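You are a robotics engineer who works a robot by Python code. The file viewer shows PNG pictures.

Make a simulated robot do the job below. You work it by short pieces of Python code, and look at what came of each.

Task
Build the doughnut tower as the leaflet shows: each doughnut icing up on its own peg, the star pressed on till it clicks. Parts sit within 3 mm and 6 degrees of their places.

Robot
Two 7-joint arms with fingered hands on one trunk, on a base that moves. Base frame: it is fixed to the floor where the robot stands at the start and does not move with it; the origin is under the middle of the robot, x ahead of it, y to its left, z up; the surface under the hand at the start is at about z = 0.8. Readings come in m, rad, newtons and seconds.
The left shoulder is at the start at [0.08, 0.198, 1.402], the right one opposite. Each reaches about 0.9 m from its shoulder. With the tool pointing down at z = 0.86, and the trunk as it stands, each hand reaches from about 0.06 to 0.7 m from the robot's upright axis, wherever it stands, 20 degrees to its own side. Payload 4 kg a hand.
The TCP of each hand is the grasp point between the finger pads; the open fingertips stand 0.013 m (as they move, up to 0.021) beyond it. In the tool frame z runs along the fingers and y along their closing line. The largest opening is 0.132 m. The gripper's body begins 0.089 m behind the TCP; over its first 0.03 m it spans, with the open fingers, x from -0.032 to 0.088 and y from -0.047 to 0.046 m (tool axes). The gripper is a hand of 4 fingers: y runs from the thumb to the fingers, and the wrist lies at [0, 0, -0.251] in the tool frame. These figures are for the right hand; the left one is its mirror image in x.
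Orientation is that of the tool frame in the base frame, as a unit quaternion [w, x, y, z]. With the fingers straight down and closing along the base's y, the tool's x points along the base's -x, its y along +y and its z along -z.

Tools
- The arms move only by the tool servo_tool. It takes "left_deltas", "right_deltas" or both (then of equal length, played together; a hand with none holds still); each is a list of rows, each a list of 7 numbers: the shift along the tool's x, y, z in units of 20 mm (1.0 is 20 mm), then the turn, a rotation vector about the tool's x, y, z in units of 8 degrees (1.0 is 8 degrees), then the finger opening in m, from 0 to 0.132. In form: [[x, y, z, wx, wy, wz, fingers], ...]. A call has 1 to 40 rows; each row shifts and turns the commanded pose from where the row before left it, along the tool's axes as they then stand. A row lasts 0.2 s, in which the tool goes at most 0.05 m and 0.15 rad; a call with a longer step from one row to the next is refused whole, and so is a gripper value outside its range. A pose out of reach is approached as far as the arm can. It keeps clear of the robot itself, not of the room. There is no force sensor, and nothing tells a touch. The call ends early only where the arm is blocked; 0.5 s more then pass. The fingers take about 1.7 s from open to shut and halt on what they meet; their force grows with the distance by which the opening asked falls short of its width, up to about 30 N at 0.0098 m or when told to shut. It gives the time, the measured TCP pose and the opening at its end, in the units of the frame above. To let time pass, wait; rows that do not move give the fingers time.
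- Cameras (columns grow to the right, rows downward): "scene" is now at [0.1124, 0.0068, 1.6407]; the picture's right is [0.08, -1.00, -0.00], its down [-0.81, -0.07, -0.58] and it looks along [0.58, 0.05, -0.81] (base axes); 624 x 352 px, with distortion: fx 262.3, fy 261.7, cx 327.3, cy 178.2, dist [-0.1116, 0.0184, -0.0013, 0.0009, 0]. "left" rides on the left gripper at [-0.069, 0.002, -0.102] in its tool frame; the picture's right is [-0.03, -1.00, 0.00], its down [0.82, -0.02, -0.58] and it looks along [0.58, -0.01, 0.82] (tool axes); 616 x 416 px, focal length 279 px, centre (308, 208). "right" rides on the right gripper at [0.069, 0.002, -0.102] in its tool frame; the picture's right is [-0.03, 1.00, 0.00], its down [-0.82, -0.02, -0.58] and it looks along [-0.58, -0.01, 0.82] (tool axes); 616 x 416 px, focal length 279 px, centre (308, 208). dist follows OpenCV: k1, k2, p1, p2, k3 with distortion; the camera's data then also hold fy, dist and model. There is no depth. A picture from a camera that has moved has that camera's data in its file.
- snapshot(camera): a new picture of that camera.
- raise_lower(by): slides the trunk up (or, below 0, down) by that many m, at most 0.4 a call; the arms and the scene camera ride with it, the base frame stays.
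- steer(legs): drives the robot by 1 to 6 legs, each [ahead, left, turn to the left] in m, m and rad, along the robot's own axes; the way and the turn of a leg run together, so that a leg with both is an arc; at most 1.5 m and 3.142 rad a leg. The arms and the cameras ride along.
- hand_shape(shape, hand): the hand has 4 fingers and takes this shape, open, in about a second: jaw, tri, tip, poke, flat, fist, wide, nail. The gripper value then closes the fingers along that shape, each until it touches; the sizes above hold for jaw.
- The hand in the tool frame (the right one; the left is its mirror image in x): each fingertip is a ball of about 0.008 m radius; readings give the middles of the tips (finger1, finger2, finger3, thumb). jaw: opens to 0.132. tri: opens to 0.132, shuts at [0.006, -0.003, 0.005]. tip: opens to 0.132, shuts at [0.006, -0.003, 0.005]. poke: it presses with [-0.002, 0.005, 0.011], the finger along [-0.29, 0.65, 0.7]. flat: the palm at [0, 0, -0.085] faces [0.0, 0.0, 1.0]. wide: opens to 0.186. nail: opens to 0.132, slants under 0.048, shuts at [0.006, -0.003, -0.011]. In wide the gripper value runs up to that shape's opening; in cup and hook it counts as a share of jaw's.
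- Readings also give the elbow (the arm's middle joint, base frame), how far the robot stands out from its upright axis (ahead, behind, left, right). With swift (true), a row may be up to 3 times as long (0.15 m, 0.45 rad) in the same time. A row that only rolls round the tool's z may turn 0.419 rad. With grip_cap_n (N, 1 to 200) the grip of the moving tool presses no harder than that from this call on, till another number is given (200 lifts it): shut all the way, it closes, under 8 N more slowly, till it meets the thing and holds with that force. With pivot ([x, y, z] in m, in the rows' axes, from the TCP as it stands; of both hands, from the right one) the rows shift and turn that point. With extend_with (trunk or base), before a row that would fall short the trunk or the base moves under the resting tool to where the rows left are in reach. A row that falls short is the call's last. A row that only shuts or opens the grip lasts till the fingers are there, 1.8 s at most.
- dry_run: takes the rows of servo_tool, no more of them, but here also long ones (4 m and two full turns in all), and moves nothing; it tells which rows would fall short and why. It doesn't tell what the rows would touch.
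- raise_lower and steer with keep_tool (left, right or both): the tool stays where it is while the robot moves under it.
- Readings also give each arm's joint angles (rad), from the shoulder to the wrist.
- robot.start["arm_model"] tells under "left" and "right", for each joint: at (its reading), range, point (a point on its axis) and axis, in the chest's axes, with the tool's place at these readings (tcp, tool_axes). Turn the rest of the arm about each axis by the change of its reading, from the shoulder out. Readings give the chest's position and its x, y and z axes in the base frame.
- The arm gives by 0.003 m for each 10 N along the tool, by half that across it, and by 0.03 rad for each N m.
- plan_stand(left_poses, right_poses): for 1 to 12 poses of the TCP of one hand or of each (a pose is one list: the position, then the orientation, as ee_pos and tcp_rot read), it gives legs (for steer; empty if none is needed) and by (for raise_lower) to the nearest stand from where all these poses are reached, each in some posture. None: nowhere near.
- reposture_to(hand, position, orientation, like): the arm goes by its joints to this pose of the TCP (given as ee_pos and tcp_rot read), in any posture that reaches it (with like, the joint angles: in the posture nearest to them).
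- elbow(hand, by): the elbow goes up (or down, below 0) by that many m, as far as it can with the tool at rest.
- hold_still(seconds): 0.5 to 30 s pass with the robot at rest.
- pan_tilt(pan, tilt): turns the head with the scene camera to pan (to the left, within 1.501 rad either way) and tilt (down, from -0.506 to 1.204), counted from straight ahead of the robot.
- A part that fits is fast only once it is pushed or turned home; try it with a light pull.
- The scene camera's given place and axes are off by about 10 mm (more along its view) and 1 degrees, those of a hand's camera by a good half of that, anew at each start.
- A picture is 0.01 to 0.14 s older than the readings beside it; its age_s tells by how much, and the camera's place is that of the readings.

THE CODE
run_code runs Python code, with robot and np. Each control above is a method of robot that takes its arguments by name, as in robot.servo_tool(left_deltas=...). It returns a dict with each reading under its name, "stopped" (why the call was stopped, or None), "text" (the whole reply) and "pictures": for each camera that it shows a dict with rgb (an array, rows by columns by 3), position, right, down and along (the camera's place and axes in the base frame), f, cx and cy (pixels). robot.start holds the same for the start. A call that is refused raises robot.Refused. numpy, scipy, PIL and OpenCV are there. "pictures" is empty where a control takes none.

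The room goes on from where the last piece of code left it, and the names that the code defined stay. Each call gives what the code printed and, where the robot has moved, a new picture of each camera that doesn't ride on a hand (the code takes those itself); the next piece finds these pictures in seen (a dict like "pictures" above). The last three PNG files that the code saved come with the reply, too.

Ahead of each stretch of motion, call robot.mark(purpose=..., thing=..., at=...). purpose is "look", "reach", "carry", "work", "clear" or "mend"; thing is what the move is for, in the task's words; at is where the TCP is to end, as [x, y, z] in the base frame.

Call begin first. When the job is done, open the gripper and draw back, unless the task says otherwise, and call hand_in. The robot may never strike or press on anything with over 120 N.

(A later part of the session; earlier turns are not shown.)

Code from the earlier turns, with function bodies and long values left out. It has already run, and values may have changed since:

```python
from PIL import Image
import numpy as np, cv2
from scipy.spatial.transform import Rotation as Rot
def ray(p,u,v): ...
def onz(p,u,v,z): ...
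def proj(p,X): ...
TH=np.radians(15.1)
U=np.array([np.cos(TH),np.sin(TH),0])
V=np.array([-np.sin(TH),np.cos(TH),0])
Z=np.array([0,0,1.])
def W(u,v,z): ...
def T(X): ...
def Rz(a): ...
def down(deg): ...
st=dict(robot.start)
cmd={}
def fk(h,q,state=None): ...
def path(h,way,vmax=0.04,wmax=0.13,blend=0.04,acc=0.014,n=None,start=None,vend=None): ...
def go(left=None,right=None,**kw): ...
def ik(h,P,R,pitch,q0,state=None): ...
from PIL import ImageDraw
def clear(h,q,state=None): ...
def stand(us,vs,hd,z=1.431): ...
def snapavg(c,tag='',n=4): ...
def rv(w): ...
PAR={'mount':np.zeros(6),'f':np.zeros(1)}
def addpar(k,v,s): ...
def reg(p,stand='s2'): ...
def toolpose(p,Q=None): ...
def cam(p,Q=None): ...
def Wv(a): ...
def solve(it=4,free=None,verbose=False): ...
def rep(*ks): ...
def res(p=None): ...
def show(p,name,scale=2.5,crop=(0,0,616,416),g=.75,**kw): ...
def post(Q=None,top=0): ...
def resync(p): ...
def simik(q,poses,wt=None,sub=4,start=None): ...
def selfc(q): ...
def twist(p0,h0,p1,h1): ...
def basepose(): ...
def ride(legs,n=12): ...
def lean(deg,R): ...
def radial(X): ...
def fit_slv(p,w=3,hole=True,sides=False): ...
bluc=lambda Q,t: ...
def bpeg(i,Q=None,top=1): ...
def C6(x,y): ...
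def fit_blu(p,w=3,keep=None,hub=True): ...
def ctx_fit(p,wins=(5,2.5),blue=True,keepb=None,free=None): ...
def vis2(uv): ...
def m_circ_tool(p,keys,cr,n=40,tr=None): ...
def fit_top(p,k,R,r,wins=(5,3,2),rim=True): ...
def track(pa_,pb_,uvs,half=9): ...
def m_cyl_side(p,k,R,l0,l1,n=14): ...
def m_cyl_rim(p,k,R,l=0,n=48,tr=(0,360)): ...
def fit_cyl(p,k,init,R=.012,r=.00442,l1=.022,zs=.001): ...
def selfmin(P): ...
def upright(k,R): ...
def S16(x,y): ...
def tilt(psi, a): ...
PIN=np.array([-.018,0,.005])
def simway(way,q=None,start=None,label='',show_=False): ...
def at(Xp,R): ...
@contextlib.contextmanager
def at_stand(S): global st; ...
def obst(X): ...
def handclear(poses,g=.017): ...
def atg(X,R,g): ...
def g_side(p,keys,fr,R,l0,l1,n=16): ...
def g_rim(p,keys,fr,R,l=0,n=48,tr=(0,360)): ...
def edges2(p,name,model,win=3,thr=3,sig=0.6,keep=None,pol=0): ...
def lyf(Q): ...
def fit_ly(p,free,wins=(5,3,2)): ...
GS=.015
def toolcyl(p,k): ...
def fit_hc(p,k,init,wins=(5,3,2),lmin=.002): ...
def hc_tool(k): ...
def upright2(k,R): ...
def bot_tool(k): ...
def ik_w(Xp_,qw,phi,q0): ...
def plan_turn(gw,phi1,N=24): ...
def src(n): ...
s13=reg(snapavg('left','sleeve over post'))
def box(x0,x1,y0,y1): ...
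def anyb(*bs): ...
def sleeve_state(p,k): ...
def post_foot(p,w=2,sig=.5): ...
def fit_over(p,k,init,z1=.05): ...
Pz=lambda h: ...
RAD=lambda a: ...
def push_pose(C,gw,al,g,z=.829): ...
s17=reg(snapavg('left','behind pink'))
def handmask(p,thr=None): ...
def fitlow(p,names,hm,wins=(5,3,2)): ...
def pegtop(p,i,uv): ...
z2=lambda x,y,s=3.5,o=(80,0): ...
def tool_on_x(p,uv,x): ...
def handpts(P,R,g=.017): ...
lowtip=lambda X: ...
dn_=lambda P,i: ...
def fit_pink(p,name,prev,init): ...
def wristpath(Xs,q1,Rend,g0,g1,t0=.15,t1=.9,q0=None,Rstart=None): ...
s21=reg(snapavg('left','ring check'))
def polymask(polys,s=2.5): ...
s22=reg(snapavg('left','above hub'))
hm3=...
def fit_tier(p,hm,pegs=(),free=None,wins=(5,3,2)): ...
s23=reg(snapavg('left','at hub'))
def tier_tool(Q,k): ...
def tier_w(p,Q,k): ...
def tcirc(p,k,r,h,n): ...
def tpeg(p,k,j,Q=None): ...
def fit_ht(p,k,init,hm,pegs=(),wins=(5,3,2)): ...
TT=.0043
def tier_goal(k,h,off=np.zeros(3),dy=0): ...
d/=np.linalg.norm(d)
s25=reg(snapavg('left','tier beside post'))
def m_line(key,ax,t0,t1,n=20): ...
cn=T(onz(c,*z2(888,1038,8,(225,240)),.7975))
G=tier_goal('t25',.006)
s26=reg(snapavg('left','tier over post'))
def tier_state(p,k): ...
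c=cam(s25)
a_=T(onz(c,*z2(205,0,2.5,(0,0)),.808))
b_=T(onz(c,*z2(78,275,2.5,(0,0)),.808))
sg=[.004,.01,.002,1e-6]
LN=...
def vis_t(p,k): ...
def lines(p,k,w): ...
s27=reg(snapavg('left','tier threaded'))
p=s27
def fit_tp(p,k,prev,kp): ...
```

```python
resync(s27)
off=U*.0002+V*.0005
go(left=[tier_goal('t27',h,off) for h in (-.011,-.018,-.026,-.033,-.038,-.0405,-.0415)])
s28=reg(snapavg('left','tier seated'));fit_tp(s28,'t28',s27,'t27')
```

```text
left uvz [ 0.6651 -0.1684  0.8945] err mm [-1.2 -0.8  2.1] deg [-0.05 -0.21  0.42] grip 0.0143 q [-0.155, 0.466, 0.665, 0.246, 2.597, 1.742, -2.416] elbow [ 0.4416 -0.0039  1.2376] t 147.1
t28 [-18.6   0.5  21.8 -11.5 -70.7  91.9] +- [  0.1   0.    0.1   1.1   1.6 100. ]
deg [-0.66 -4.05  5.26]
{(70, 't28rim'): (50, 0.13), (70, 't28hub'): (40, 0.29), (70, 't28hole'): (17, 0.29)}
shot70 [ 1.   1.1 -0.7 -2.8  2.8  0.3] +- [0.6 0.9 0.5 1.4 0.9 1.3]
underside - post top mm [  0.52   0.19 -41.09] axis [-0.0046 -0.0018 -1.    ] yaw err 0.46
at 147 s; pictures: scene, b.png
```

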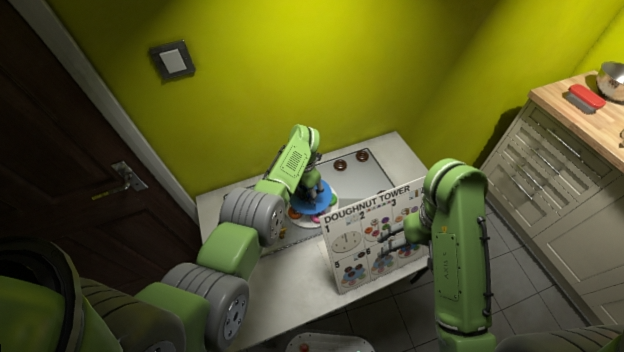

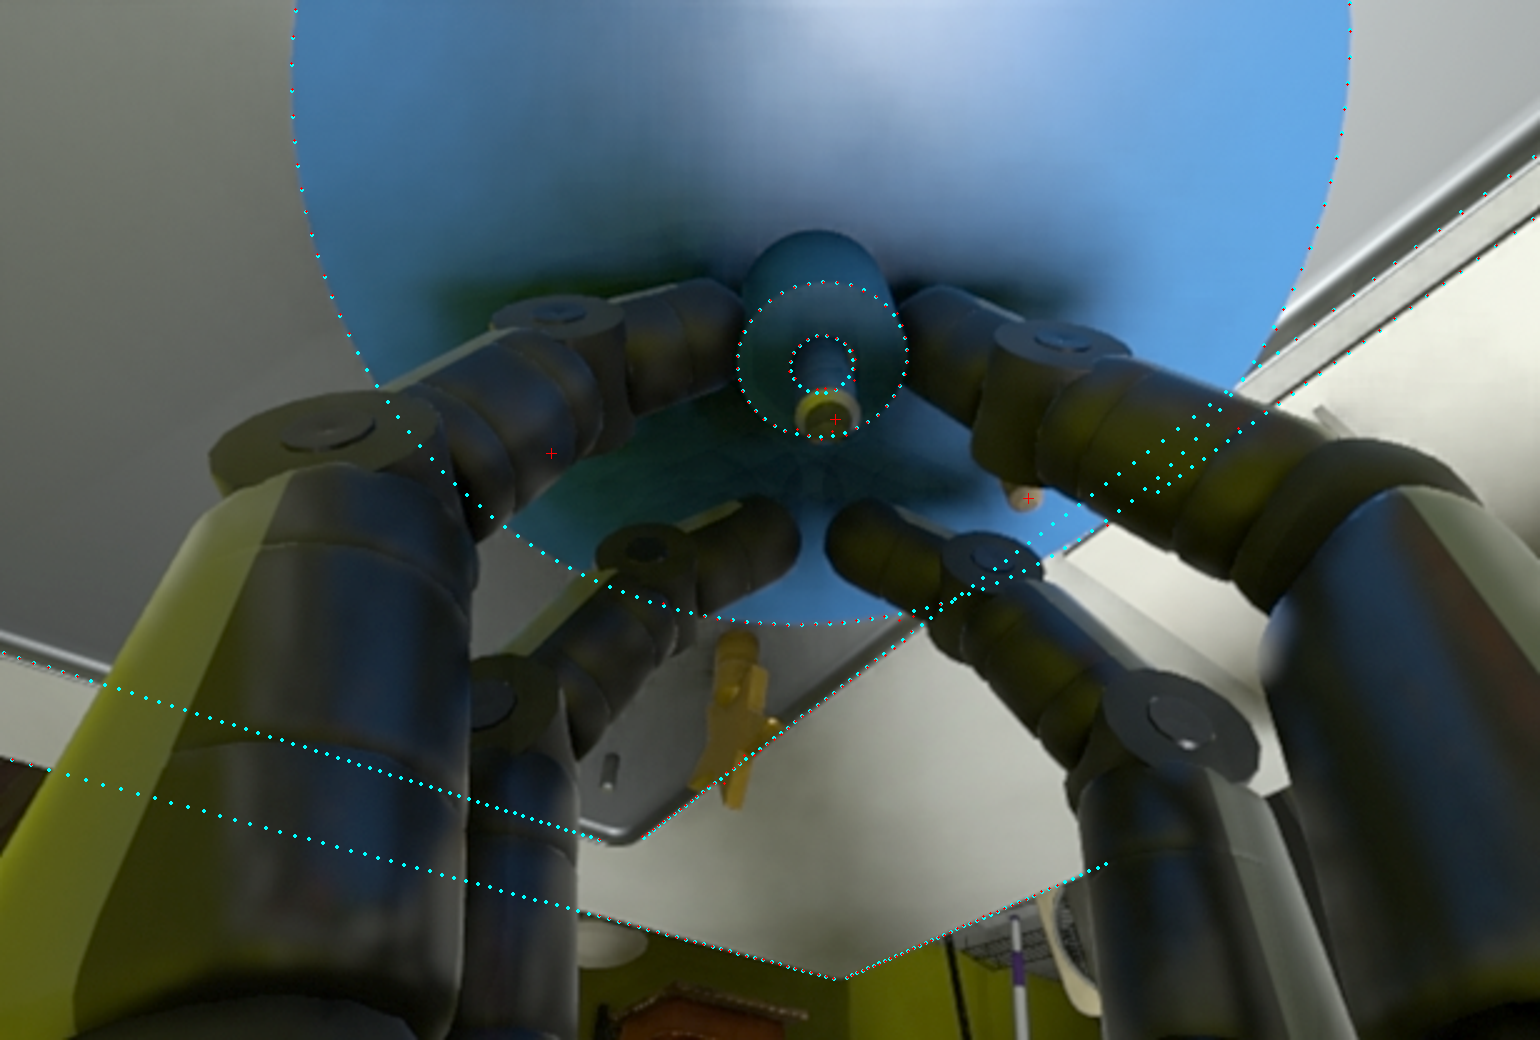

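```python
ZT=post()[2]+.051+TT
def tpg(j,top=0): a=PAR['base'][5]+j*2*np.pi/3;return post()*[1,1,0]+.0469*(np.cos(a)*U+np.sin(a)*V)+Z*(ZT+top*.017)
print([T(tpg(j)) for j in range(3)])
BR={k:W(*PAR[k],.8195) for k in ('brown1','brown2b','brown3')};print({k:T(v) for k,v in BR.items()})
def sim2(way,q,label='',n=None):
    t=fk('left',q);start=(t[2],t[3],0)
    P=path('left',way,start=start,wmax=.12,vmax=.035);Q=np.array(simik(q,P,start=start[:2],sub=10))
    err=max(np.linalg.norm(fk('left',x)[2]-p[0])+.1*np.linalg.norm(Rot.from_matrix(fk('left',x)[3]@p[1].T).as_rotvec()) for x,p in zip(Q,P))
    print(label,len(P),'end',Q[-1].round(2),'err',round(err,3),'leaf',round(min(min(clear('left',x).values()) for x in Q),3),'self',min((selfc(x) for x in Q),key=lambda a:a[2]),'q5',Q[:,4].min().round(2),Q[:,4].max().round(2),'q6',Q[:,5].min().round(2),Q[:,5].max().round(2),'q7',Q[:,6].min().round(2),Q[:,6].max().round(2))
    return Q[-1]
P_,R_=toolpose(s28);q=np.array(st['left_joint angles'])
qa=sim2([(P_+Z*.045,down(310),0),(P_+Z*.06,down(40),0),(P_+Z*.065,down(70),0)],q,'rise')
for us,vs,hd in ((.32,-.27,-28),(.30,-.25,-22),(.31,-.23,-28)):
  S,A=stand(us,vs,hd,1.428);print('STAND',us,vs,hd,'axis',A.round(3),'foot',np.linalg.norm(A-[.352,-.67]).round(3))
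  with at_stand(S):
    print(T(fk('left',qa)[2]))
    q=sim2([(BR['brown1']+Z*.09,down(150),0),(BR['brown1']+Z*.05,down(180),0),(BR['brown1'],down(180),0)],qa,'b1')
    q=sim2([(BR['brown1']+Z*.07,down(183),0),(tpg(2)+Z*.065-V*.06+U*.02,down(230),0),(tpg(2)+Z*.05,down(239.5),0),(tpg(2)+Z*.0165,down(239.5),0)],q,'pegC')
    for a in (0,5):
        R3=lean(a,down(180))
        q3=sim2([(tpg(2)+Z*.06,down(235),0),(BR['brown3']+Z*.09+V*.04+U*.02,R3,0),(BR['brown3']+Z*.05,R3,0),(BR['brown3'],R3,0)],q,'b3 lean %d'%a)
        RB=Rz(np.radians(-60))@R3
        q3=sim2([(BR['brown3']+Z*.07,R3,0),(tpg(1)+Z*.06-V*.05,RB,0),(tpg(1)+Z*.05,RB,0),(tpg(1)+Z*.0165,RB,0)],q3,'  pegB')
    q=sim2([(tpg(1)+Z*.06,down(125),0),(BR['brown2b']+Z*.09,down(175),0),(BR['brown2b']+Z*.05,down(180),0),(BR['brown2b'],down(180),0)],q3,'b2')
```

```text
[array([ 0.6286, -0.1814,  0.8694]), array([ 0.6986, -0.2226,  0.8694]), array([ 0.6993, -0.1414,  0.8694])]
{'brown1': array([ 0.801 , -0.4641,  0.8195]), 'brown2b': array([ 0.7924, -0.3585,  0.8195]), 'brown3': array([ 0.5855, -0.4424,  0.8195])}
rise 21 end [-0.15  0.29  0.78  0.6   2.45  2.05 -0.4 ] err 0.0 leaf 0.109 self [0.125 0.191 0.166] q5 2.45 2.58 q6 1.78 2.05 q7 -2.41 -0.4
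STAND 0.32 -0.27 -28 axis [ 0.157 -0.408] foot 0.327
[ 0.7383 -0.5786  0.9591]
b1 20 end [0.11 0.61 0.14 0.54 2.69 1.53 1.51] err 0.0 leaf 0.065 self [0.126 0.191 0.168] q5 2.46 2.69 q6 1.53 2.04 q7 -0.36 1.51
pegC 15 end [ 0.82 -0.13  0.66  1.17  2.43  2.09  1.57] err 0.0 leaf 0.008 self [0.057 0.179 0.1  ] q5 2.32 2.66 q6 1.61 2.27 q7 1.42 1.57
b3 lean 0 14 end [-0.09 -0.37  0.59  1.32  2.55  1.87  1.55] err 0.0 leaf -0.028 self [0.007 0.168 0.053] q5 2.32 2.55 q6 1.87 2.27 q7 1.22 1.55
  pegB 15 end [ 0.61 -0.31  0.91  1.04  2.47  2.02 -0.27] err 0.0 leaf -0.018 self [0.01  0.174 0.059] q5 2.37 2.52 q6 1.92 2.18 q7 -0.32 1.52
b3 lean 5 15 end [-0.05 -0.31  0.6   1.24  2.54  1.96  1.47] err 0.0 leaf -0.026 self [0.009 0.172 0.057] q5 2.3 2.54 q6 1.96 2.32 q7 1.14 1.52
  pegB 15 end [ 0.56 -0.28  0.94  0.96  2.38  2.04 -0.24] err 0.0 leaf -0.018 self [0.013 0.181 0.067] q5 2.28 2.52 q6 2.02 2.28 q7 -0.29 1.44
b2 13 end [0.3  0.32 0.35 0.71 2.64 1.67 1.25] err 0.0 leaf 0.027 self [0.032 0.165 0.071] q5 2.38 2.64 q6 1.67 2.16 q7 -0.25 1.25
STAND 0.3 -0.25 -22 axis [ 0.153 -0.404] foot 0.332
[ 0.7482 -0.5131  0.9591]
b1 19 end [-0.02  0.94 -0.14  0.33  2.77  1.33  1.6 ] err 0.005 leaf 0.085 self [0.127 0.191 0.169] q5 2.46 2.77 q6 1.33 2.04 q7 -0.35 1.6
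pegC 15 end [ 0.65 -0.13  0.77  1.02  2.46  2.03  1.66] err 0.0 leaf 0.016 self [0.056 0.183 0.101] q5 2.37 2.72 q6 1.46 2.18 q7 1.5 1.66
b3 lean 0 14 end [-0.21 -0.33  0.71  1.13  2.57  1.82  1.59] err 0.0 leaf -0.023 self [0.012 0.175 0.061] q5 2.37 2.57 q6 1.82 2.19 q7 1.3 1.61
  pegB 15 end [ 0.45 -0.27  1.    0.87  2.51  1.95 -0.18] err 0.0 leaf -0.014 self [0.013 0.185 0.07 ] q5 2.42 2.55 q6 1.87 2.11 q7 -0.22 1.57
b3 lean 5 15 end [-0.17 -0.26  0.71  1.05  2.58  1.9   1.51] err 0.0 leaf -0.021 self [0.014 0.178 0.065] q5 2.36 2.58 q6 1.9 2.24 q7 1.23 1.62
  pegB 15 end [ 0.41 -0.24  1.02  0.79  2.42  1.97 -0.15] err 0.0 leaf -0.012 self [0.019 0.191 0.079] q5 2.33 2.55 q6 1.96 2.2 q7 -0.2 1.49
b2 13 end [0.17 0.46 0.32 0.53 2.68 1.56 1.33] err 0.0 leaf 0.037 self [0.033 0.176 0.078] q5 2.42 2.68 q6 1.56 2.08 q7 -0.16 1.33
STAND 0.31 -0.23 -28 axis [ 0.147 -0.368] foot 0.365
[ 0.7283 -0.5386  0.9591]
b1 20 end [ 0.04  0.98 -0.21  0.34  2.77  1.31  1.65] err 0.004 leaf 0.083 self [0.127 0.191 0.168] q5 2.46 2.77 q6 1.31 2.04 q7 -0.36 1.65
pegC 15 end [0.71 0.04 0.28 1.45 2.36 2.21 1.6 ] err 0.0 leaf -0.008 self [0.081 0.199 0.13 ] q5 2.22 2.7 q6 1.51 2.41 q7 1.45 1.6
b3 lean 0 14 end [-0.17 -0.08  0.19  1.49  2.5   1.95  1.59] err 0.0 leaf -0.035 self [0.045 0.188 0.095] q5 2.21 2.5 q6 1.95 2.43 q7 1.22 1.59
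  pegB 15 end [ 0.51 -0.09  0.49  1.35  2.38  2.17 -0.26] err 0.0 leaf -0.027 self [0.05  0.193 0.101] q5 2.26 2.47 q6 2.01 2.36 q7 -0.33 1.56
b3 lean 5 15 end [-0.13 -0.02  0.19  1.42  2.51  2.04  1.51] err 0.0 leaf -0.035 self [0.051 0.188 0.099] q5 2.18 2.51 q6 2.04 2.49 q7 1.12 1.54
  pegB 15 end [ 0.46 -0.08  0.53  1.27  2.28  2.21 -0.24] err 0.0 leaf -0.027 self [0.056 0.194 0.107] q5 2.15 2.47 q6 2.1 2.45 q7 -0.33 1.48
b2 13 end [0.23 0.53 0.03 0.83 2.64 1.67 1.33] err 0.0 leaf 0.006 self [0.06  0.187 0.106] q5 2.27 2.64 q6 1.67 2.34 q7 -0.26 1.33
at 147 s; pictures: none, as the robot has not moved
```

```python
pts=fk('left',st['left_joint angles'])[0];print(T(pts).round(3),sum(st['left_joint angles'][1:4]))
def leanw(R,az,a): return rv(np.cross(Z,RAD(az))*np.radians(a))@R     # wrist moves toward azimuth az
def best(X,R,phis=(1.15,1.25,1.35,1.45)):
    out=[]
    for ph in phis:
        q,e=ik('left',X,R,ph,[0,0,.7,.6,2.6,1.6,1.4]);c=clear('left',q);k=min(c,key=c.get)
        out.append('%.2f:%s%+.3f%s s%.2f'%(q[1:4].sum(),k[:2],c[k],'!' if e>.01 else '',selfc(q)[2]))
    return '  '.join(out)
for us,vs,hd in ((.32,-.15,-28),(.32,-.10,-28),(.32,-.03,-28),(.25,-.05,-20),(.25,-.1,-20),(.21,-.1,-20)):
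  S,A=stand(us,vs,hd,1.428);print('STAND',us,vs,hd,'axis',A.round(3))
  with at_stand(S):
    for a in (0,6,12): print('  b3 lean',a,best(BR['brown3'],lean(a,down(180))))
    for k in ('brown1','brown2b'):
        az=np.degrees(np.arctan2(vs-T(BR[k])[1],us-T(BR[k])[0]))
        for a in (0,7): print('  ',k,a,best(BR[k],leanw(down(180),az,a),(1.15,1.3)))
```

```text
[[ 0.249  0.141  1.528]
 [ 0.249  0.141  1.428]
 [ 0.309  0.096  1.278]
 [ 0.443 -0.005  1.239]
 [ 0.514 -0.059  1.185]
 [ 0.676 -0.181  1.145]
 [ 0.673 -0.178  1.075]] 1.377
STAND 0.32 -0.15 -28 axis [ 0.157 -0.288]
  b3 lean 0 1.16:fo+0.023 s0.11  1.25:fo+0.013 s0.11  1.35:fo+0.001 s0.11  1.45:fo-0.013 s0.11
  b3 lean 6 1.17:fo+0.033 s0.12  1.25:fo+0.021 s0.11  1.35:fo+0.006 s0.11  1.45:fo-0.011 s0.12
  b3 lean 12 1.16:fo+0.042 s0.13  1.25:el+0.024 s0.12  1.35:el+0.004 s0.13  1.45:el-0.017 s0.14
   brown1 0 1.11:el+0.124! s0.26  1.11:el+0.124! s0.26
   brown1 7 1.10:el+0.121! s0.25  1.11:el+0.120! s0.25
   brown2b 0 1.15:el+0.115 s0.21  1.30:el+0.069 s0.22
   brown2b 7 1.15:el+0.096 s0.18  1.30:el+0.060 s0.17
STAND 0.32 -0.1 -28 axis [ 0.157 -0.238]
  b3 lean 0 1.17:fo+0.025 s0.13  1.25:fo+0.017 s0.12  1.35:fo+0.003 s0.13  1.45:fo-0.011 s0.13
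  b3 lean 6 1.17:fo+0.037 s0.14  1.25:fo+0.025 s0.14  1.35:el+0.008 s0.14  1.45:el-0.012 s0.15
  b3 lean 12 1.15:el+0.047 s0.15  1.25:el+0.027 s0.15  1.35:el+0.007 s0.15  1.45:el-0.013 s0.17
   brown1 0 1.10:el+0.113! s0.25  1.11:el+0.113! s0.25
   brown1 7 1.10:el+0.108! s0.25  1.10:el+0.108! s0.25
   brown2b 0 1.15:el+0.119 s0.25  1.16:el+0.114 s0.25
   brown2b 7 1.15:el+0.103 s0.20  1.30:el+0.062 s0.20
STAND 0.32 -0.03 -28 axis [ 0.157 -0.168]
  b3 lean 0 1.15:fo+0.032 s0.17  1.25:fo+0.021 s0.16  1.35:fo+0.007 s0.17  1.43:el-0.006 s0.19
  b3 lean 6 1.15:fo+0.045 s0.18  1.25:el+0.029 s0.18  1.35:el+0.009 s0.19  1.38:el+0.003 s0.20
  b3 lean 12 1.16:el+0.049 s0.20  1.25:el+0.032 s0.20  1.29:el+0.025 s0.22  1.29:el+0.025 s0.22
   brown1 0 1.10:el+0.093! s0.25  1.10:el+0.093! s0.24
   brown1 7 1.09:el+0.088! s0.24  1.10:el+0.088! s0.24
   brown2b 0 1.11:el+0.120! s0.25  1.11:el+0.120! s0.25
   brown2b 7 1.10:el+0.117! s0.25  1.11:el+0.116! s0.25
STAND 0.25 -0.05 -20 axis [ 0.108 -0.209]
  b3 lean 0 1.15:fo+0.025 s0.19  1.25:fo+0.014 s0.19  1.34:fo+0.003 s0.21  1.34:fo+0.003 s0.21
  b3 lean 6 1.15:fo+0.037 s0.22  1.21:fo+0.029 s0.22  1.22:fo+0.028 s0.22  1.22:fo+0.028 s0.22
  b3 lean 12 1.13:fo+0.045! s0.23  1.13:fo+0.045! s0.23  1.14:fo+0.045! s0.23  1.14:fo+0.045! s0.23
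   brown1 0 1.10:el+0.062! s0.24  1.10:el+0.062! s0.24
   brown1 7 1.08:el+0.057! s0.24  1.08:el+0.057! s0.24
   brown2b 0 1.11:el+0.080! s0.25  1.11:el+0.080! s0.25
   brown2b 7 1.10:el+0.075! s0.25  1.10:el+0.075! s0.25
STAND 0.25 -0.1 -20 axis [ 0.108 -0.259]
  b3 lean 0 1.16:fo+0.022 s0.16  1.25:fo+0.012 s0.15  1.35:fo-0.000 s0.16  1.45:fo-0.014 s0.18
  b3 lean 6 1.15:fo+0.034 s0.18  1.25:fo+0.020 s0.17  1.35:fo+0.005 s0.18  1.40:fo-0.003 s0.20
  b3 lean 12 1.15:fo+0.042 s0.20  1.25:el+0.024 s0.20  1.30:el+0.013 s0.22  1.31:el+0.013 s0.22
   brown1 0 1.10:el+0.070! s0.25  1.10:el+0.070! s0.25
   brown1 7 1.09:el+0.065! s0.24  1.09:el+0.065! s0.24
   brown2b 0 1.10:el+0.090! s0.25  1.11:el+0.090! s0.25
   brown2b 7 1.10:el+0.086! s0.25  1.10:el+0.085! s0.25
STAND 0.21 -0.1 -20 axis [ 0.068 -0.259]
  b3 lean 0 1.15:fo+0.021 s0.19  1.25:fo+0.010 s0.18  1.35:fo-0.002 s0.19  1.37:fo-0.005 s0.21
  b3 lean 6 1.15:fo+0.032 s0.21  1.25:fo+0.018 s0.22  1.27:fo+0.016 s0.23  1.27:fo+0.016 s0.23
  b3 lean 12 1.10:fo+0.045! s0.24  1.10:fo+0.044! s0.24  1.10:fo+0.044! s0.24  1.11:fo+0.044! s0.24
   brown1 0 1.09:fo+0.055! s0.25  1.09:fo+0.055! s0.25
   brown1 7 1.08:fo+0.049! s0.25  1.08:fo+0.049! s0.25
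   brown2b 0 1.11:el+0.066! s0.25  1.11:el+0.066! s0.25
   brown2b 7 1.10:el+0.062! s0.25  1.10:el+0.062! s0.25
at 147 s; pictures: none, as the robot has not moved
```

```python
c=cam(s13);show(s13,'a.png',10,(400,0,520,75),pts=[BR['brown1']-Z*.003])
for nm,uv in (('right outer',(1300,170)),('right inner',(1280,178)),('far outer',(1050,52)),('far inner',(1056,66))): print(nm,T(onz(c,*z2(*uv,2.5,(0,0)),.806)))
def seqB(us,vs,hd,psi1,psiC,psi2,prerot,verbose=True):
    q=np.array(st['left_joint angles'])
    qa=sim2([(P_+Z*.04,R_,0),(P_+Z*.05,down(prerot),0)],q,'rise')
    S,A=stand(us,vs,hd,1.428);print('STAND',us,vs,hd,'axis',A.round(3))
    with at_stand(S):
        t=fk('left',qa);X=t[2];p0=prerot+(hd+28.2);p1=psi1+360
        q=sim2([(X*.5+(BR['brown1']+Z*.14)*.5,down((p0+p1)/2),0),(BR['brown1']+Z*.09,down(p1-10),0),(BR['brown1']+Z*.05,down(psi1),0),(BR['brown1'],down(psi1),0)],qa,'b1')
        q=sim2([(BR['brown1']+Z*.07,down(psi1),0),(tpg(2)+Z*.065-V*.06+U*.03,down(psiC+(psi1-psiC)*.15),0),(tpg(2)+Z*.05,down(psiC),0),(tpg(2)+Z*.0165,down(psiC),0)],q,'pegC')
        q=sim2([(tpg(2)+Z*.06,down(psiC),0),(BR['brown2b']+Z*.1,down(psi2),0),(BR['brown2b']+Z*.05,down(psi2),0),(BR['brown2b'],down(psi2),0)],q,'b2')
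        qq=sim2([(BR['brown2b']+Z*.07,down(psi2),0),(tpg(1)+Z*.06-V*.02+U*.02,down(119.5),0),(tpg(1)+Z*.05,down(119.5),0),(tpg(1)+Z*.0165,down(119.5),0)],q,'pegB from R')
    return q
for args in ((.32,-.23,-28,180,59.5,150,320),(.32,-.23,-28,135,59.5,135,320),(.32,-.26,-28,180,59.5,150,320),(.30,-.26,-22,180,59.5,150,320)): seqB(*args)
```

```text
right outer [ 0.7188 -0.4961  0.806 ]
right inner [ 0.7205 -0.4844  0.806 ]
far outer [ 0.8428 -0.4516  0.806 ]
far inner [ 0.8334 -0.4473  0.806 ]
rise 5 end [-0.15  0.27  0.92  0.35  2.54  1.87 -2.23] err 0.0 leaf 0.112 self [0.124 0.191 0.166] q5 2.54 2.58 q6 1.79 1.87 q7 -2.45 -2.23
STAND 0.32 -0.23 -28 axis [ 0.157 -0.368]
b1 36 end [ 0.04  0.81 -0.03  0.4   2.74  1.4   1.62] err 0.0 leaf 0.079 self [0.124 0.191 0.166] q5 2.48 2.74 q6 1.4 2.0 q7 -2.19 1.62
pegC 23 end [ 0.72 -0.32  1.04  0.88  2.51  1.95 -1.4 ] err 0.0 leaf 0.027 self [0.034 0.159 0.071] q5 2.41 2.7 q6 1.52 2.12 q7 -1.42 1.58
b2 19 end [0.22 0.38 0.33 0.66 2.65 1.64 0.82] err 0.0 leaf 0.034 self [0.033 0.158 0.069] q5 2.42 2.65 q6 1.64 2.11 q7 -1.44 0.82
pegB from R 10 end [ 0.51 -0.31  0.89  1.07  2.46  2.03 -0.19] err 0.0 leaf 0.013 self [0.032 0.172 0.075] q5 2.39 2.62 q6 1.7 2.17 q7 -0.24 0.79
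rise 5 end [-0.15  0.27  0.92  0.35  2.54  1.87 -2.23] err 0.0 leaf 0.112 self [0.124 0.191 0.166] q5 2.54 2.58 q6 1.79 1.87 q7 -2.45 -2.23
STAND 0.32 -0.23 -28 axis [ 0.157 -0.368]
b1 29 end [ 0.04  0.81 -0.    0.37  2.75  1.39  0.84] err 0.0 leaf 0.085 self [0.124 0.191 0.166] q5 2.49 2.75 q6 1.39 1.98 q7 -2.19 0.84
pegC 16 end [ 0.72 -0.33  1.06  0.86  2.51  1.94 -1.39] err 0.0 leaf 0.028 self [0.033 0.159 0.07 ] q5 2.42 2.71 q6 1.5 2.1 q7 -1.42 0.8
b2 17 end [0.22 0.37 0.36 0.63 2.66 1.62 0.56] err 0.0 leaf 0.035 self [0.033 0.158 0.068] q5 2.43 2.66 q6 1.62 2.1 q7 -1.44 0.56
pegB from R 10 end [ 0.51 -0.31  0.91  1.05  2.47  2.02 -0.18] err 0.0 leaf 0.015 self [0.03  0.171 0.073] q5 2.39 2.63 q6 1.68 2.15 q7 -0.24 0.54
rise 5 end [-0.15  0.27  0.92  0.35  2.54  1.87 -2.23] err 0.0 leaf 0.112 self [0.124 0.191 0.166] q5 2.54 2.58 q6 1.79 1.87 q7 -2.45 -2.23
STAND 0.32 -0.26 -28 axis [ 0.157 -0.398]
b1 36 end [0.09 0.64 0.11 0.51 2.7  1.51 1.53] err 0.0 leaf 0.068 self [0.124 0.192 0.165] q5 2.47 2.7 q6 1.51 2.02 q7 -2.19 1.53
pegC 23 end [ 0.79 -0.29  1.03  0.85  2.51  1.94 -1.46] err 0.0 leaf 0.029 self [0.041 0.16  0.077] q5 2.42 2.67 q6 1.59 2.11 q7 -1.49 1.5
b2 19 end [0.28 0.33 0.36 0.69 2.64 1.66 0.75] err 0.0 leaf 0.036 self [0.04  0.159 0.076] q5 2.42 2.64 q6 1.66 2.11 q7 -1.51 0.75
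pegB from R 10 end [ 0.59 -0.3   0.89  1.06  2.46  2.03 -0.26] err 0.0 leaf 0.014 self [0.034 0.169 0.075] q5 2.39 2.62 q6 1.72 2.16 q7 -0.32 0.73
rise 5 end [-0.15  0.27  0.92  0.35  2.54  1.87 -2.23] err 0.0 leaf 0.112 self [0.124 0.191 0.166] q5 2.54 2.58 q6 1.79 1.87 q7 -2.45 -2.23
STAND 0.3 -0.26 -22 axis [ 0.153 -0.414]
b1 35 end [-0.    0.97 -0.2   0.35  2.77  1.32  1.59] err 0.002 leaf 0.083 self [0.124 0.191 0.166] q5 2.49 2.77 q6 1.32 1.99 q7 -2.19 1.59
pegC 23 end [ 0.67 -0.06  0.63  1.12  2.44  2.08 -1.53] err 0.0 leaf 0.009 self [0.067 0.188 0.113] q5 2.32 2.7 q6 1.51 2.26 q7 -1.56 1.52
b2 19 end [0.19 0.54 0.05 0.79 2.65 1.65 0.75] err 0.0 leaf 0.016 self [0.066 0.187 0.112] q5 2.33 2.65 q6 1.65 2.25 q7 -1.59 0.75
pegB from R 10 end [ 0.48 -0.05  0.48  1.31  2.39  2.16 -0.33] err 0.0 leaf -0.002 self [0.069 0.192 0.117] q5 2.3 2.61 q6 1.72 2.3 q7 -0.41 0.72
at 147 s; pictures: a.png
```

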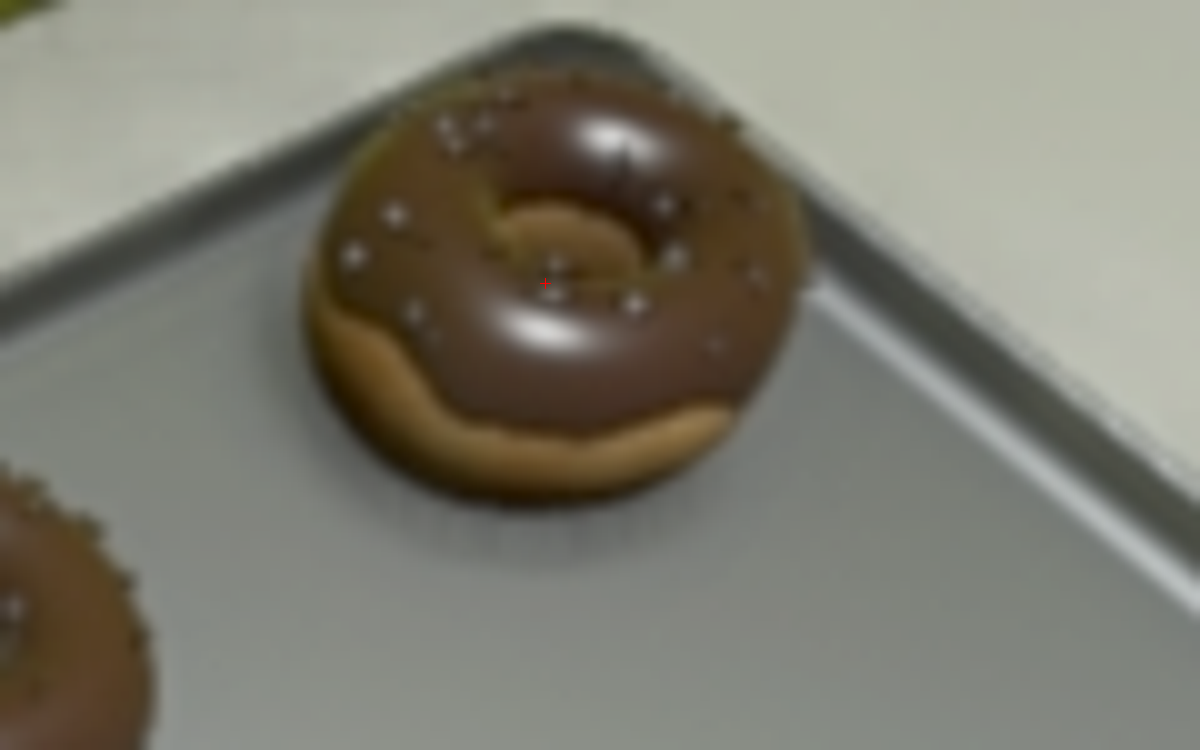

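```python
def raycross(p,uv,s=2.5,o=(0,0)):
    o_,d_=ray(cam(p),*z2(*uv,s,o));return T(o_),T(d_)
rows=[]
for p,uv,lab in ((s22,(1000,774),'s22'),(s23,(1050,868),'s23'),(s25,(780,676),'s25'),(s26,(1450,90),'s26'),(s28,(1450,215),'s28')):
    for w in (5,2): edges2(p,'tmp',m_line('Lnear',1,-.1 if p in (s22,s23) else -.34,.09,60),w,thr=3,keep=(lambda uv:(uv[:,0]>340)&(uv[:,0]<435)) if p is s22 or p is s23 else vis_t(p,{s25['id']:'t25',s26['id']:'t26',s28['id']:'t28'}[p['id']])) if False else None
fig=[]
for p,crop in ((s17,(250,225,400,330)),(s21,(290,290,440,395)),(s22,(300,270,450,375)),(s23,(300,300,450,405))):
    c=cam(p);pts=[W(u,v,z) for v in np.arange(-.3,.12,.02) for u,z in ((.547,.808),(.557,.8037))]
    show(p,'t.png',5,crop,pts=pts);fig.append(Image.open('t.png').copy())
M=Image.new('RGB',(1500,1050))
for i,t in enumerate(fig): M.paste(t,(750*(i%2),525*(i//2)))
M.save('a.png');import os;os.remove('t.png')
for k in LN: print(k,PAR[k].round(4))
for p in (s17,s21,s22,s23,s25,s26): print(T(cam(p)['position']))
```

```text
Lfar [ 0.8481  0.0052  0.8077 -0.    ]
Lnear [ 0.5468  0.0038  0.8082 -0.1   ]
Lleft [ 0.125  -0.0073  0.8079  0.68  ]
Tleft [ 0.2381 -0.0071  0.7979  0.3   ]
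Tnear [0.3037 0.0074 0.798  0.24  ]
Ffar [ 0.524   0.0038  0.8019 -0.22  ]
[ 0.5429 -0.127   0.96  ]
[ 0.5751 -0.1221  0.9963]
[0.7786 0.0044 0.9566]
[0.7784 0.0085 0.9202]
[ 0.7419 -0.1101  1.0373]
[ 0.7057 -0.2139  1.03  ]
at 147 s; pictures: a.png
```

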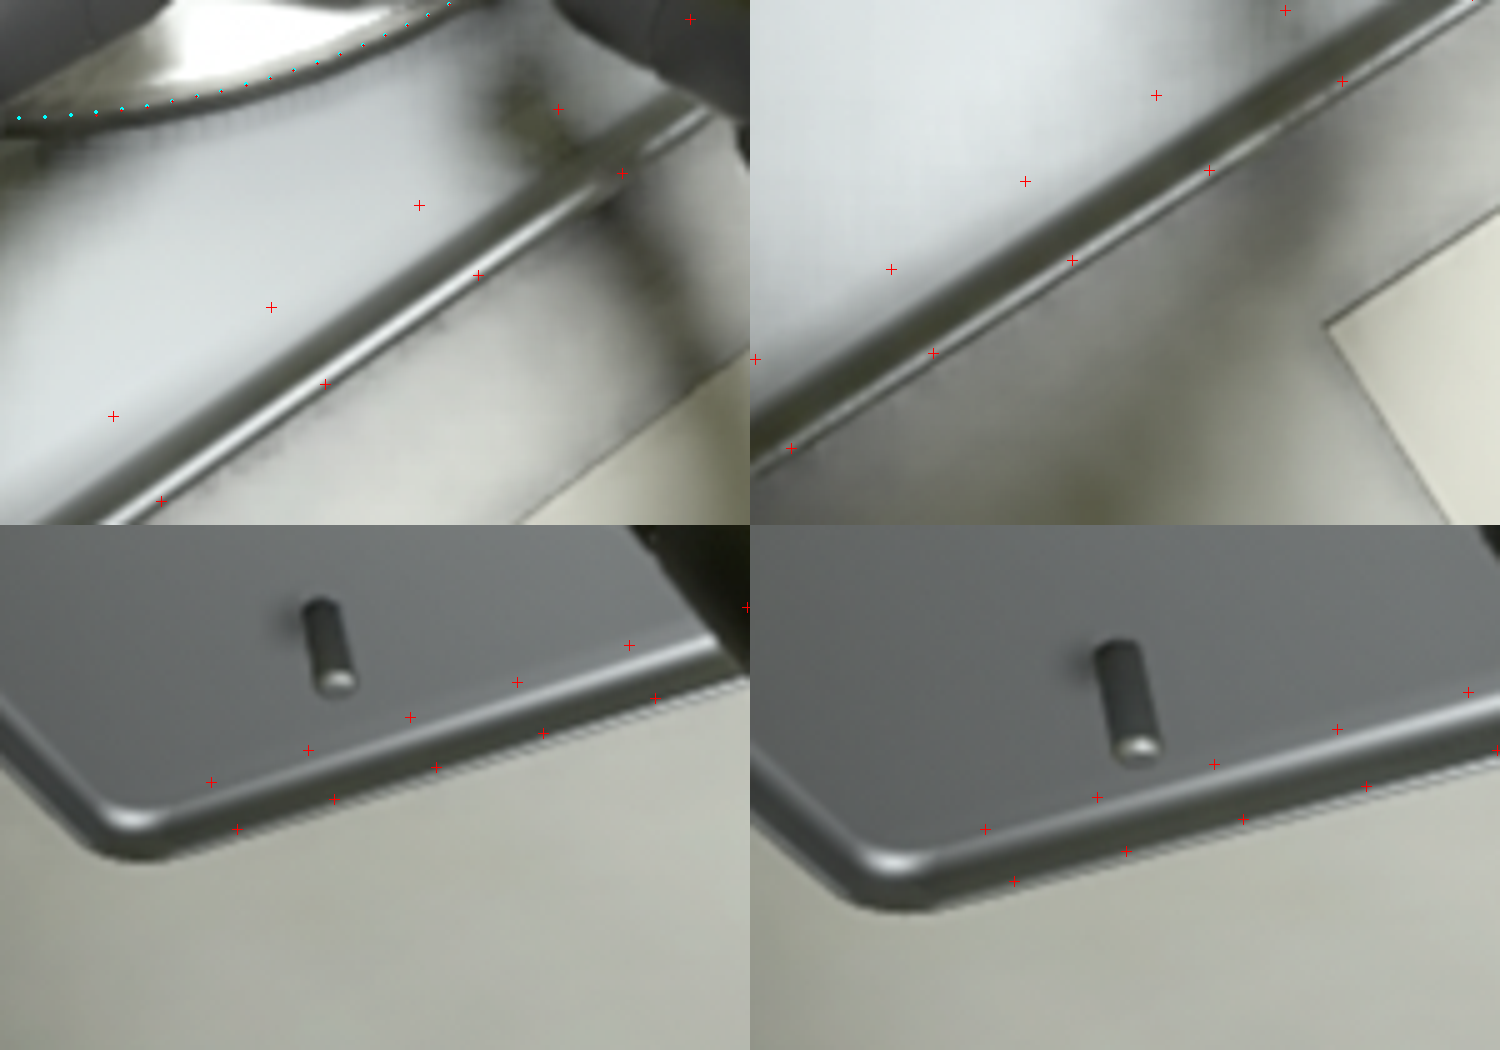

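```python
STAR=W(.5945,-.0406,.842)
def seqR(us,vs,hd):
    q=np.array(st['left_joint angles'])
    qa=sim2([(P_+Z*.035,R_,0),(P_+Z*.05,down(312),0)],q,'rise')
    S,A=stand(us,vs,hd,1.428);print('STAND',us,vs,hd,'axis',A.round(3))
    with at_stand(S):
        t=fk('left',qa);X=t[2];p0=312+(hd+28.2);print(T(X))
        q=sim2([(X*.5+(BR['brown1']+Z*.12)*.5,down((p0+450)/2),0),(BR['brown1']+Z*.08,down(442),0),(BR['brown1']+Z*.05,down(90),0),(BR['brown1'],down(90),0)],qa,'b1')
        q=sim2([(BR['brown1']+Z*.07,down(90),0),(tpg(2)+Z*.07-V*.06+U*.04,down(65),0),(tpg(2)+Z*.05,down(59.5),0),(tpg(2)+Z*.0165,down(59.5),0)],q,'pegC')
        q=sim2([(tpg(2)+Z*.06,down(59.5),0),(BR['brown2b']+Z*.11+V*.06,down(95),0),(BR['brown2b']+Z*.05,down(108),0),(BR['brown2b'],down(108),0)],q,'b2')
        q=sim2([(BR['brown2b']+Z*.125-U*.01,down(108),0)],q,'b2 up')
    return q
def seqM(q,us,vs,hd,ln=6):
    S,A=stand(us,vs,hd,1.428);print('STAND',us,vs,hd,'axis',A.round(3))
    with at_stand(S):
        print(T(fk('left',q)[2]))
        q=sim2([(tpg(1)+Z*.05,down(119.5),0),(tpg(1)+Z*.0165,down(119.5),0)],q,'pegB')
        R3=lean(ln,down(180))
        q=sim2([(tpg(1)+Z*.06,down(122),0),(BR['brown3']+Z*.11+V*.07+U*.04,lean(ln,down(170)),0),(BR['brown3']+Z*.05,R3,0),(BR['brown3'],R3,0)],q,'b3')
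        q=sim2([(BR['brown3']+Z*.075+U*.01,R3,0),(tpg(0)+Z*.06-V*.08,R3,0),(tpg(0)+Z*.05,R3,0),(tpg(0)+Z*.0165,R3,0)],q,'pegA')
        for a in (0,12):
            Rs=tilt(90,a)
            q2=sim2([(tpg(0)+Z*.06,R3,0),atg(STAR+Z*.08-V*.02,tilt(100,a),0),atg(STAR+Z*.05,Rs,0),atg(STAR,Rs,0)],q,'star %d'%a)
            q2=sim2([atg(STAR+Z*.06,Rs,0),atg(post(top=1)+Z*.055+V*.04-U*.02,Rs,0),atg(post(top=1)+Z*.045,Rs,0),atg(post(top=1)+Z*.02,Rs,0)],q2,'  post')
qR=seqR(.32,-.245,-28)
for M_ in ((.25,-.05,-20),(.22,-.08,-20),(.21,-.10,-15),(.25,-.04,-28)): seqM(qR,*M_)
```

```text
rise 4 end [-0.15  0.27  0.93  0.33  2.55  1.86 -2.36] err 0.0 leaf 0.111 self [0.124 0.191 0.166] q5 2.55 2.58 q6 1.78 1.86 q7 -2.45 -2.36
STAND 0.32 -0.245 -28 axis [ 0.157 -0.383]
[ 0.7383 -0.5536  0.9441]
b1 24 end [0.06 0.7  0.13 0.38 2.73 1.43 0.02] err 0.0 leaf 0.087 self [0.124 0.191 0.166] q5 2.52 2.73 q6 1.43 1.92 q7 -2.32 0.02
pegC 15 end [ 0.76 -0.32  1.07  0.83  2.52  1.92 -1.42] err 0.0 leaf 0.03 self [0.036 0.159 0.072] q5 2.43 2.7 q6 1.52 2.08 q7 -1.45 -0.02
b2 12 end [0.25 0.33 0.43 0.59 2.66 1.61 0.07] err 0.0 leaf 0.037 self [0.035 0.157 0.071] q5 2.44 2.66 q6 1.61 2.08 q7 -1.46 0.07
b2 up 6 end [ 0.25  0.07  0.87  0.76  2.42  2.11 -0.17] err 0.0 leaf 0.048 self [0.091 0.201 0.14 ] q5 2.42 2.64 q6 1.67 2.11 q7 -0.17 0.05
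STAND 0.25 -0.05 -20 axis [ 0.108 -0.209]
[ 0.7237 -0.098   0.9445]
pegB 7 end [-0.02  0.17  0.65  0.75  2.53  1.91  0.27] err 0.0 leaf 0.034 self [0.09  0.2   0.139] q5 2.42 2.53 q6 1.91 2.1 q7 -0.13 0.27
b3 15 end [-0.48  0.8  -0.03  0.42  2.79  1.5   1.93] err 0.0 leaf 0.031 self [0.101 0.197 0.147] q5 2.42 2.79 q6 1.5 2.15 q7 0.25 1.93
pegA 13 end [ 0.04 -0.07  0.72  1.    2.41  2.17  1.13] err 0.0 leaf 0.023 self [0.063 0.197 0.115] q5 2.34 2.74 q6 1.6 2.31 q7 1.07 1.9
star 0 18 end [ 0.33 -0.44  0.95  1.02  2.55  1.85 -0.56] err 0.0 leaf 0.029 self [-0.002  0.173  0.051] q5 2.3 2.55 q6 1.85 2.34 q7 -0.62 1.1
  post 10 end [ 0.01 -0.05  0.94  0.8   2.43  2.09 -0.37] err 0.0 leaf 0.052 self [0.003 0.172 0.053] q5 2.35 2.53 q6 1.9 2.22 q7 -0.65 -0.37
star 12 18 end [ 0.48 -0.41  0.9   1.04  2.74  1.9  -0.75] err 0.0 leaf 0.029 self [0.001 0.164 0.046] q5 2.32 2.74 q6 1.9 2.32 q7 -0.79 1.09
  post 10 end [ 0.13 -0.1   0.91  0.91  2.65  2.06 -0.45] err 0.0 leaf 0.054 self [0.009 0.164 0.052] q5 2.57 2.72 q6 1.95 2.21 q7 -0.8 -0.45
STAND 0.22 -0.08 -20 axis [ 0.078 -0.239]
[ 0.6937 -0.128   0.9445]
pegB 6 end [0.06 0.27 0.58 0.68 2.55 1.86 0.21] err 0.0 leaf 0.039 self [0.093 0.201 0.142] q5 2.43 2.55 q6 1.86 2.1 q7 -0.13 0.21
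b3 15 end [-0.4   0.8  -0.03  0.42  2.78  1.51  1.85] err 0.0 leaf 0.028 self [0.116 0.198 0.161] q5 2.43 2.78 q6 1.51 2.13 q7 0.2 1.85
pegA 13 end [0.12 0.02 0.68 0.92 2.42 2.14 1.06] err 0.0 leaf 0.024 self [0.078 0.197 0.127] q5 2.35 2.74 q6 1.61 2.28 q7 1.0 1.82
star 0 18 end [ 0.41 -0.32  0.91  0.92  2.56  1.84 -0.64] err 0.0 leaf 0.031 self [0.018 0.173 0.065] q5 2.31 2.56 q6 1.84 2.3 q7 -0.7 1.03
  post 10 end [ 0.09  0.04  0.89  0.73  2.45  2.05 -0.43] err 0.0 leaf 0.055 self [0.023 0.173 0.068] q5 2.37 2.54 q6 1.88 2.19 q7 -0.72 -0.43
star 12 18 end [ 0.55 -0.27  0.87  0.92  2.74  1.9  -0.82] err 0.0 leaf 0.031 self [0.022 0.167 0.064] q5 2.33 2.74 q6 1.9 2.29 q7 -0.86 1.03
  post 10 end [ 0.21  0.01  0.86  0.82  2.66  2.04 -0.52] err 0.0 leaf 0.054 self [0.031 0.17  0.073] q5 2.58 2.71 q6 1.95 2.2 q7 -0.87 -0.52
STAND 0.21 -0.1 -15 axis [ 0.082 -0.271]
[ 0.6861 -0.1066  0.9445]
pegB 6 end [0.02 0.3  0.57 0.66 2.56 1.85 0.17] err 0.0 leaf 0.041 self [0.093 0.201 0.142] q5 2.43 2.56 q6 1.85 2.1 q7 -0.14 0.17
b3 15 end [-0.44  0.71  0.04  0.48  2.75  1.57  1.79] err 0.0 leaf 0.02 self [0.119 0.197 0.163] q5 2.43 2.75 q6 1.57 2.13 q7 0.16 1.79
pegA 13 end [0.08 0.05 0.67 0.9  2.42 2.13 1.02] err 0.0 leaf 0.024 self [0.082 0.198 0.131] q5 2.35 2.71 q6 1.65 2.27 q7 0.96 1.76
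star 0 18 end [ 0.37 -0.26  0.89  0.88  2.56  1.83 -0.69] err 0.0 leaf 0.032 self [0.025 0.178 0.073] q5 2.32 2.56 q6 1.83 2.29 q7 -0.74 0.99
  post 10 end [ 0.05  0.07  0.87  0.72  2.46  2.04 -0.47] err 0.0 leaf 0.05 self [0.028 0.179 0.076] q5 2.38 2.54 q6 1.88 2.18 q7 -0.77 -0.47
star 12 18 end [ 0.51 -0.21  0.85  0.88  2.73  1.9  -0.86] err 0.0 leaf 0.032 self [0.028 0.173 0.072] q5 2.33 2.73 q6 1.9 2.28 q7 -0.9 0.98
  post 10 end [ 0.16  0.04  0.85  0.79  2.67  2.04 -0.57] err 0.0 leaf 0.054 self [0.038 0.176 0.082] q5 2.58 2.71 q6 1.95 2.2 q7 -0.92 -0.57
STAND 0.25 -0.04 -28 axis [ 0.087 -0.178]
[ 0.7124 -0.1535  0.9445]
pegB 5 end [0.1  0.19 0.63 0.74 2.53 1.9  0.29] err 0.0 leaf 0.035 self [0.092 0.201 0.141] q5 2.43 2.53 q6 1.9 2.1 q7 -0.1 0.29
b3 15 end [-0.35  0.92 -0.13  0.35  2.82  1.43  1.97] err 0.003 leaf 0.039 self [0.104 0.2   0.151] q5 2.43 2.82 q6 1.43 2.14 q7 0.27 1.97
pegA 13 end [ 0.15 -0.08  0.77  0.94  2.43  2.14  1.17] err 0.0 leaf 0.028 self [0.062 0.195 0.113] q5 2.36 2.76 q6 1.56 2.27 q7 1.11 1.92
star 0 18 end [ 0.44 -0.46  1.01  0.96  2.57  1.83 -0.52] err 0.0 leaf 0.034 self [-0.002  0.163  0.043] q5 2.33 2.57 q6 1.83 2.3 q7 -0.58 1.14
  post 10 end [ 0.13 -0.05  0.98  0.74  2.45  2.05 -0.33] err 0.0 leaf 0.057 self [0.003 0.162 0.046] q5 2.37 2.55 q6 1.87 2.19 q7 -0.6 -0.33
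star 12 18 end [ 0.59 -0.44  0.96  1.    2.75  1.87 -0.71] err 0.0 leaf 0.034 self [0.002 0.153 0.039] q5 2.34 2.75 q6 1.87 2.29 q7 -0.74 1.14
  post 10 end [ 0.25 -0.11  0.96  0.85  2.67  2.02 -0.41] err 0.0 leaf 0.06 self [0.01  0.154 0.047] q5 2.59 2.73 q6 1.91 2.17 q7 -0.75 -0.41
at 147 s; pictures: none, as the robot has not moved
```

```python
resync(s28);P_,R_=cmd['left'][:2];X0=P_+R_@PIN
Pt=atg(X0+Z*.056,down(325),.054)
robot.mark(purpose='clear',thing='blue tier',at=[float(x) for x in Pt[0]])
Pp=[(P_-Z*.0004,R_,.026),(P_,R_,.038)]+path('left',[(P_+Z*.022,R_,.044),Pt],start=(P_,R_,.038),vmax=.018,wmax=.12,acc=.006,blend=.012)
print(len(Pp));go(left=Pp)
s29=reg(snapavg('left','tier released'));p=s29
addpar(p['k'],PAR[s28['k']].copy(),[.001,.001,.001,.003,.003,.003])
show(p,'b.png',2.5,pts=[tpg(j,1) for j in range(3)]+[post(top=1)],circs=[(post()*[1,1,0]+Z*ZT,.0791)])
S,A=stand(.32,-.245,-28.2,1.428);p0,h0=basepose();leg=twist(p0,h0,S['chest position'][:2],TH+np.radians(-28.2));print(leg);ride([leg])
```

```text
9
left uvz [ 0.6601 -0.1715  0.9476] err mm [-1.4  0.4 -0.3] deg [ 0.15  0.06 -0.14] grip 0.0544 q [-0.162, 0.257, 0.918, 0.405, 2.519, 1.923, -2.152] elbow [0.4153 0.0153 1.2314] t 150.4
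[0.2461885968146272, -0.3078016588323719, 0.0003618679887428533]
tcp [[0.666, -0.204], [0.678, -0.268], [0.69, -0.333], [0.702, -0.397], [0.714, -0.462], [0.726, -0.527], [0.732, -0.559]] post 1 leaf {'up': 0.112, 'el': 0.095, 'fore': 0.1, 'wr': 0.134, 'cam': 0.189} right 0.049
at 150 s; pictures: scene, b.png
```

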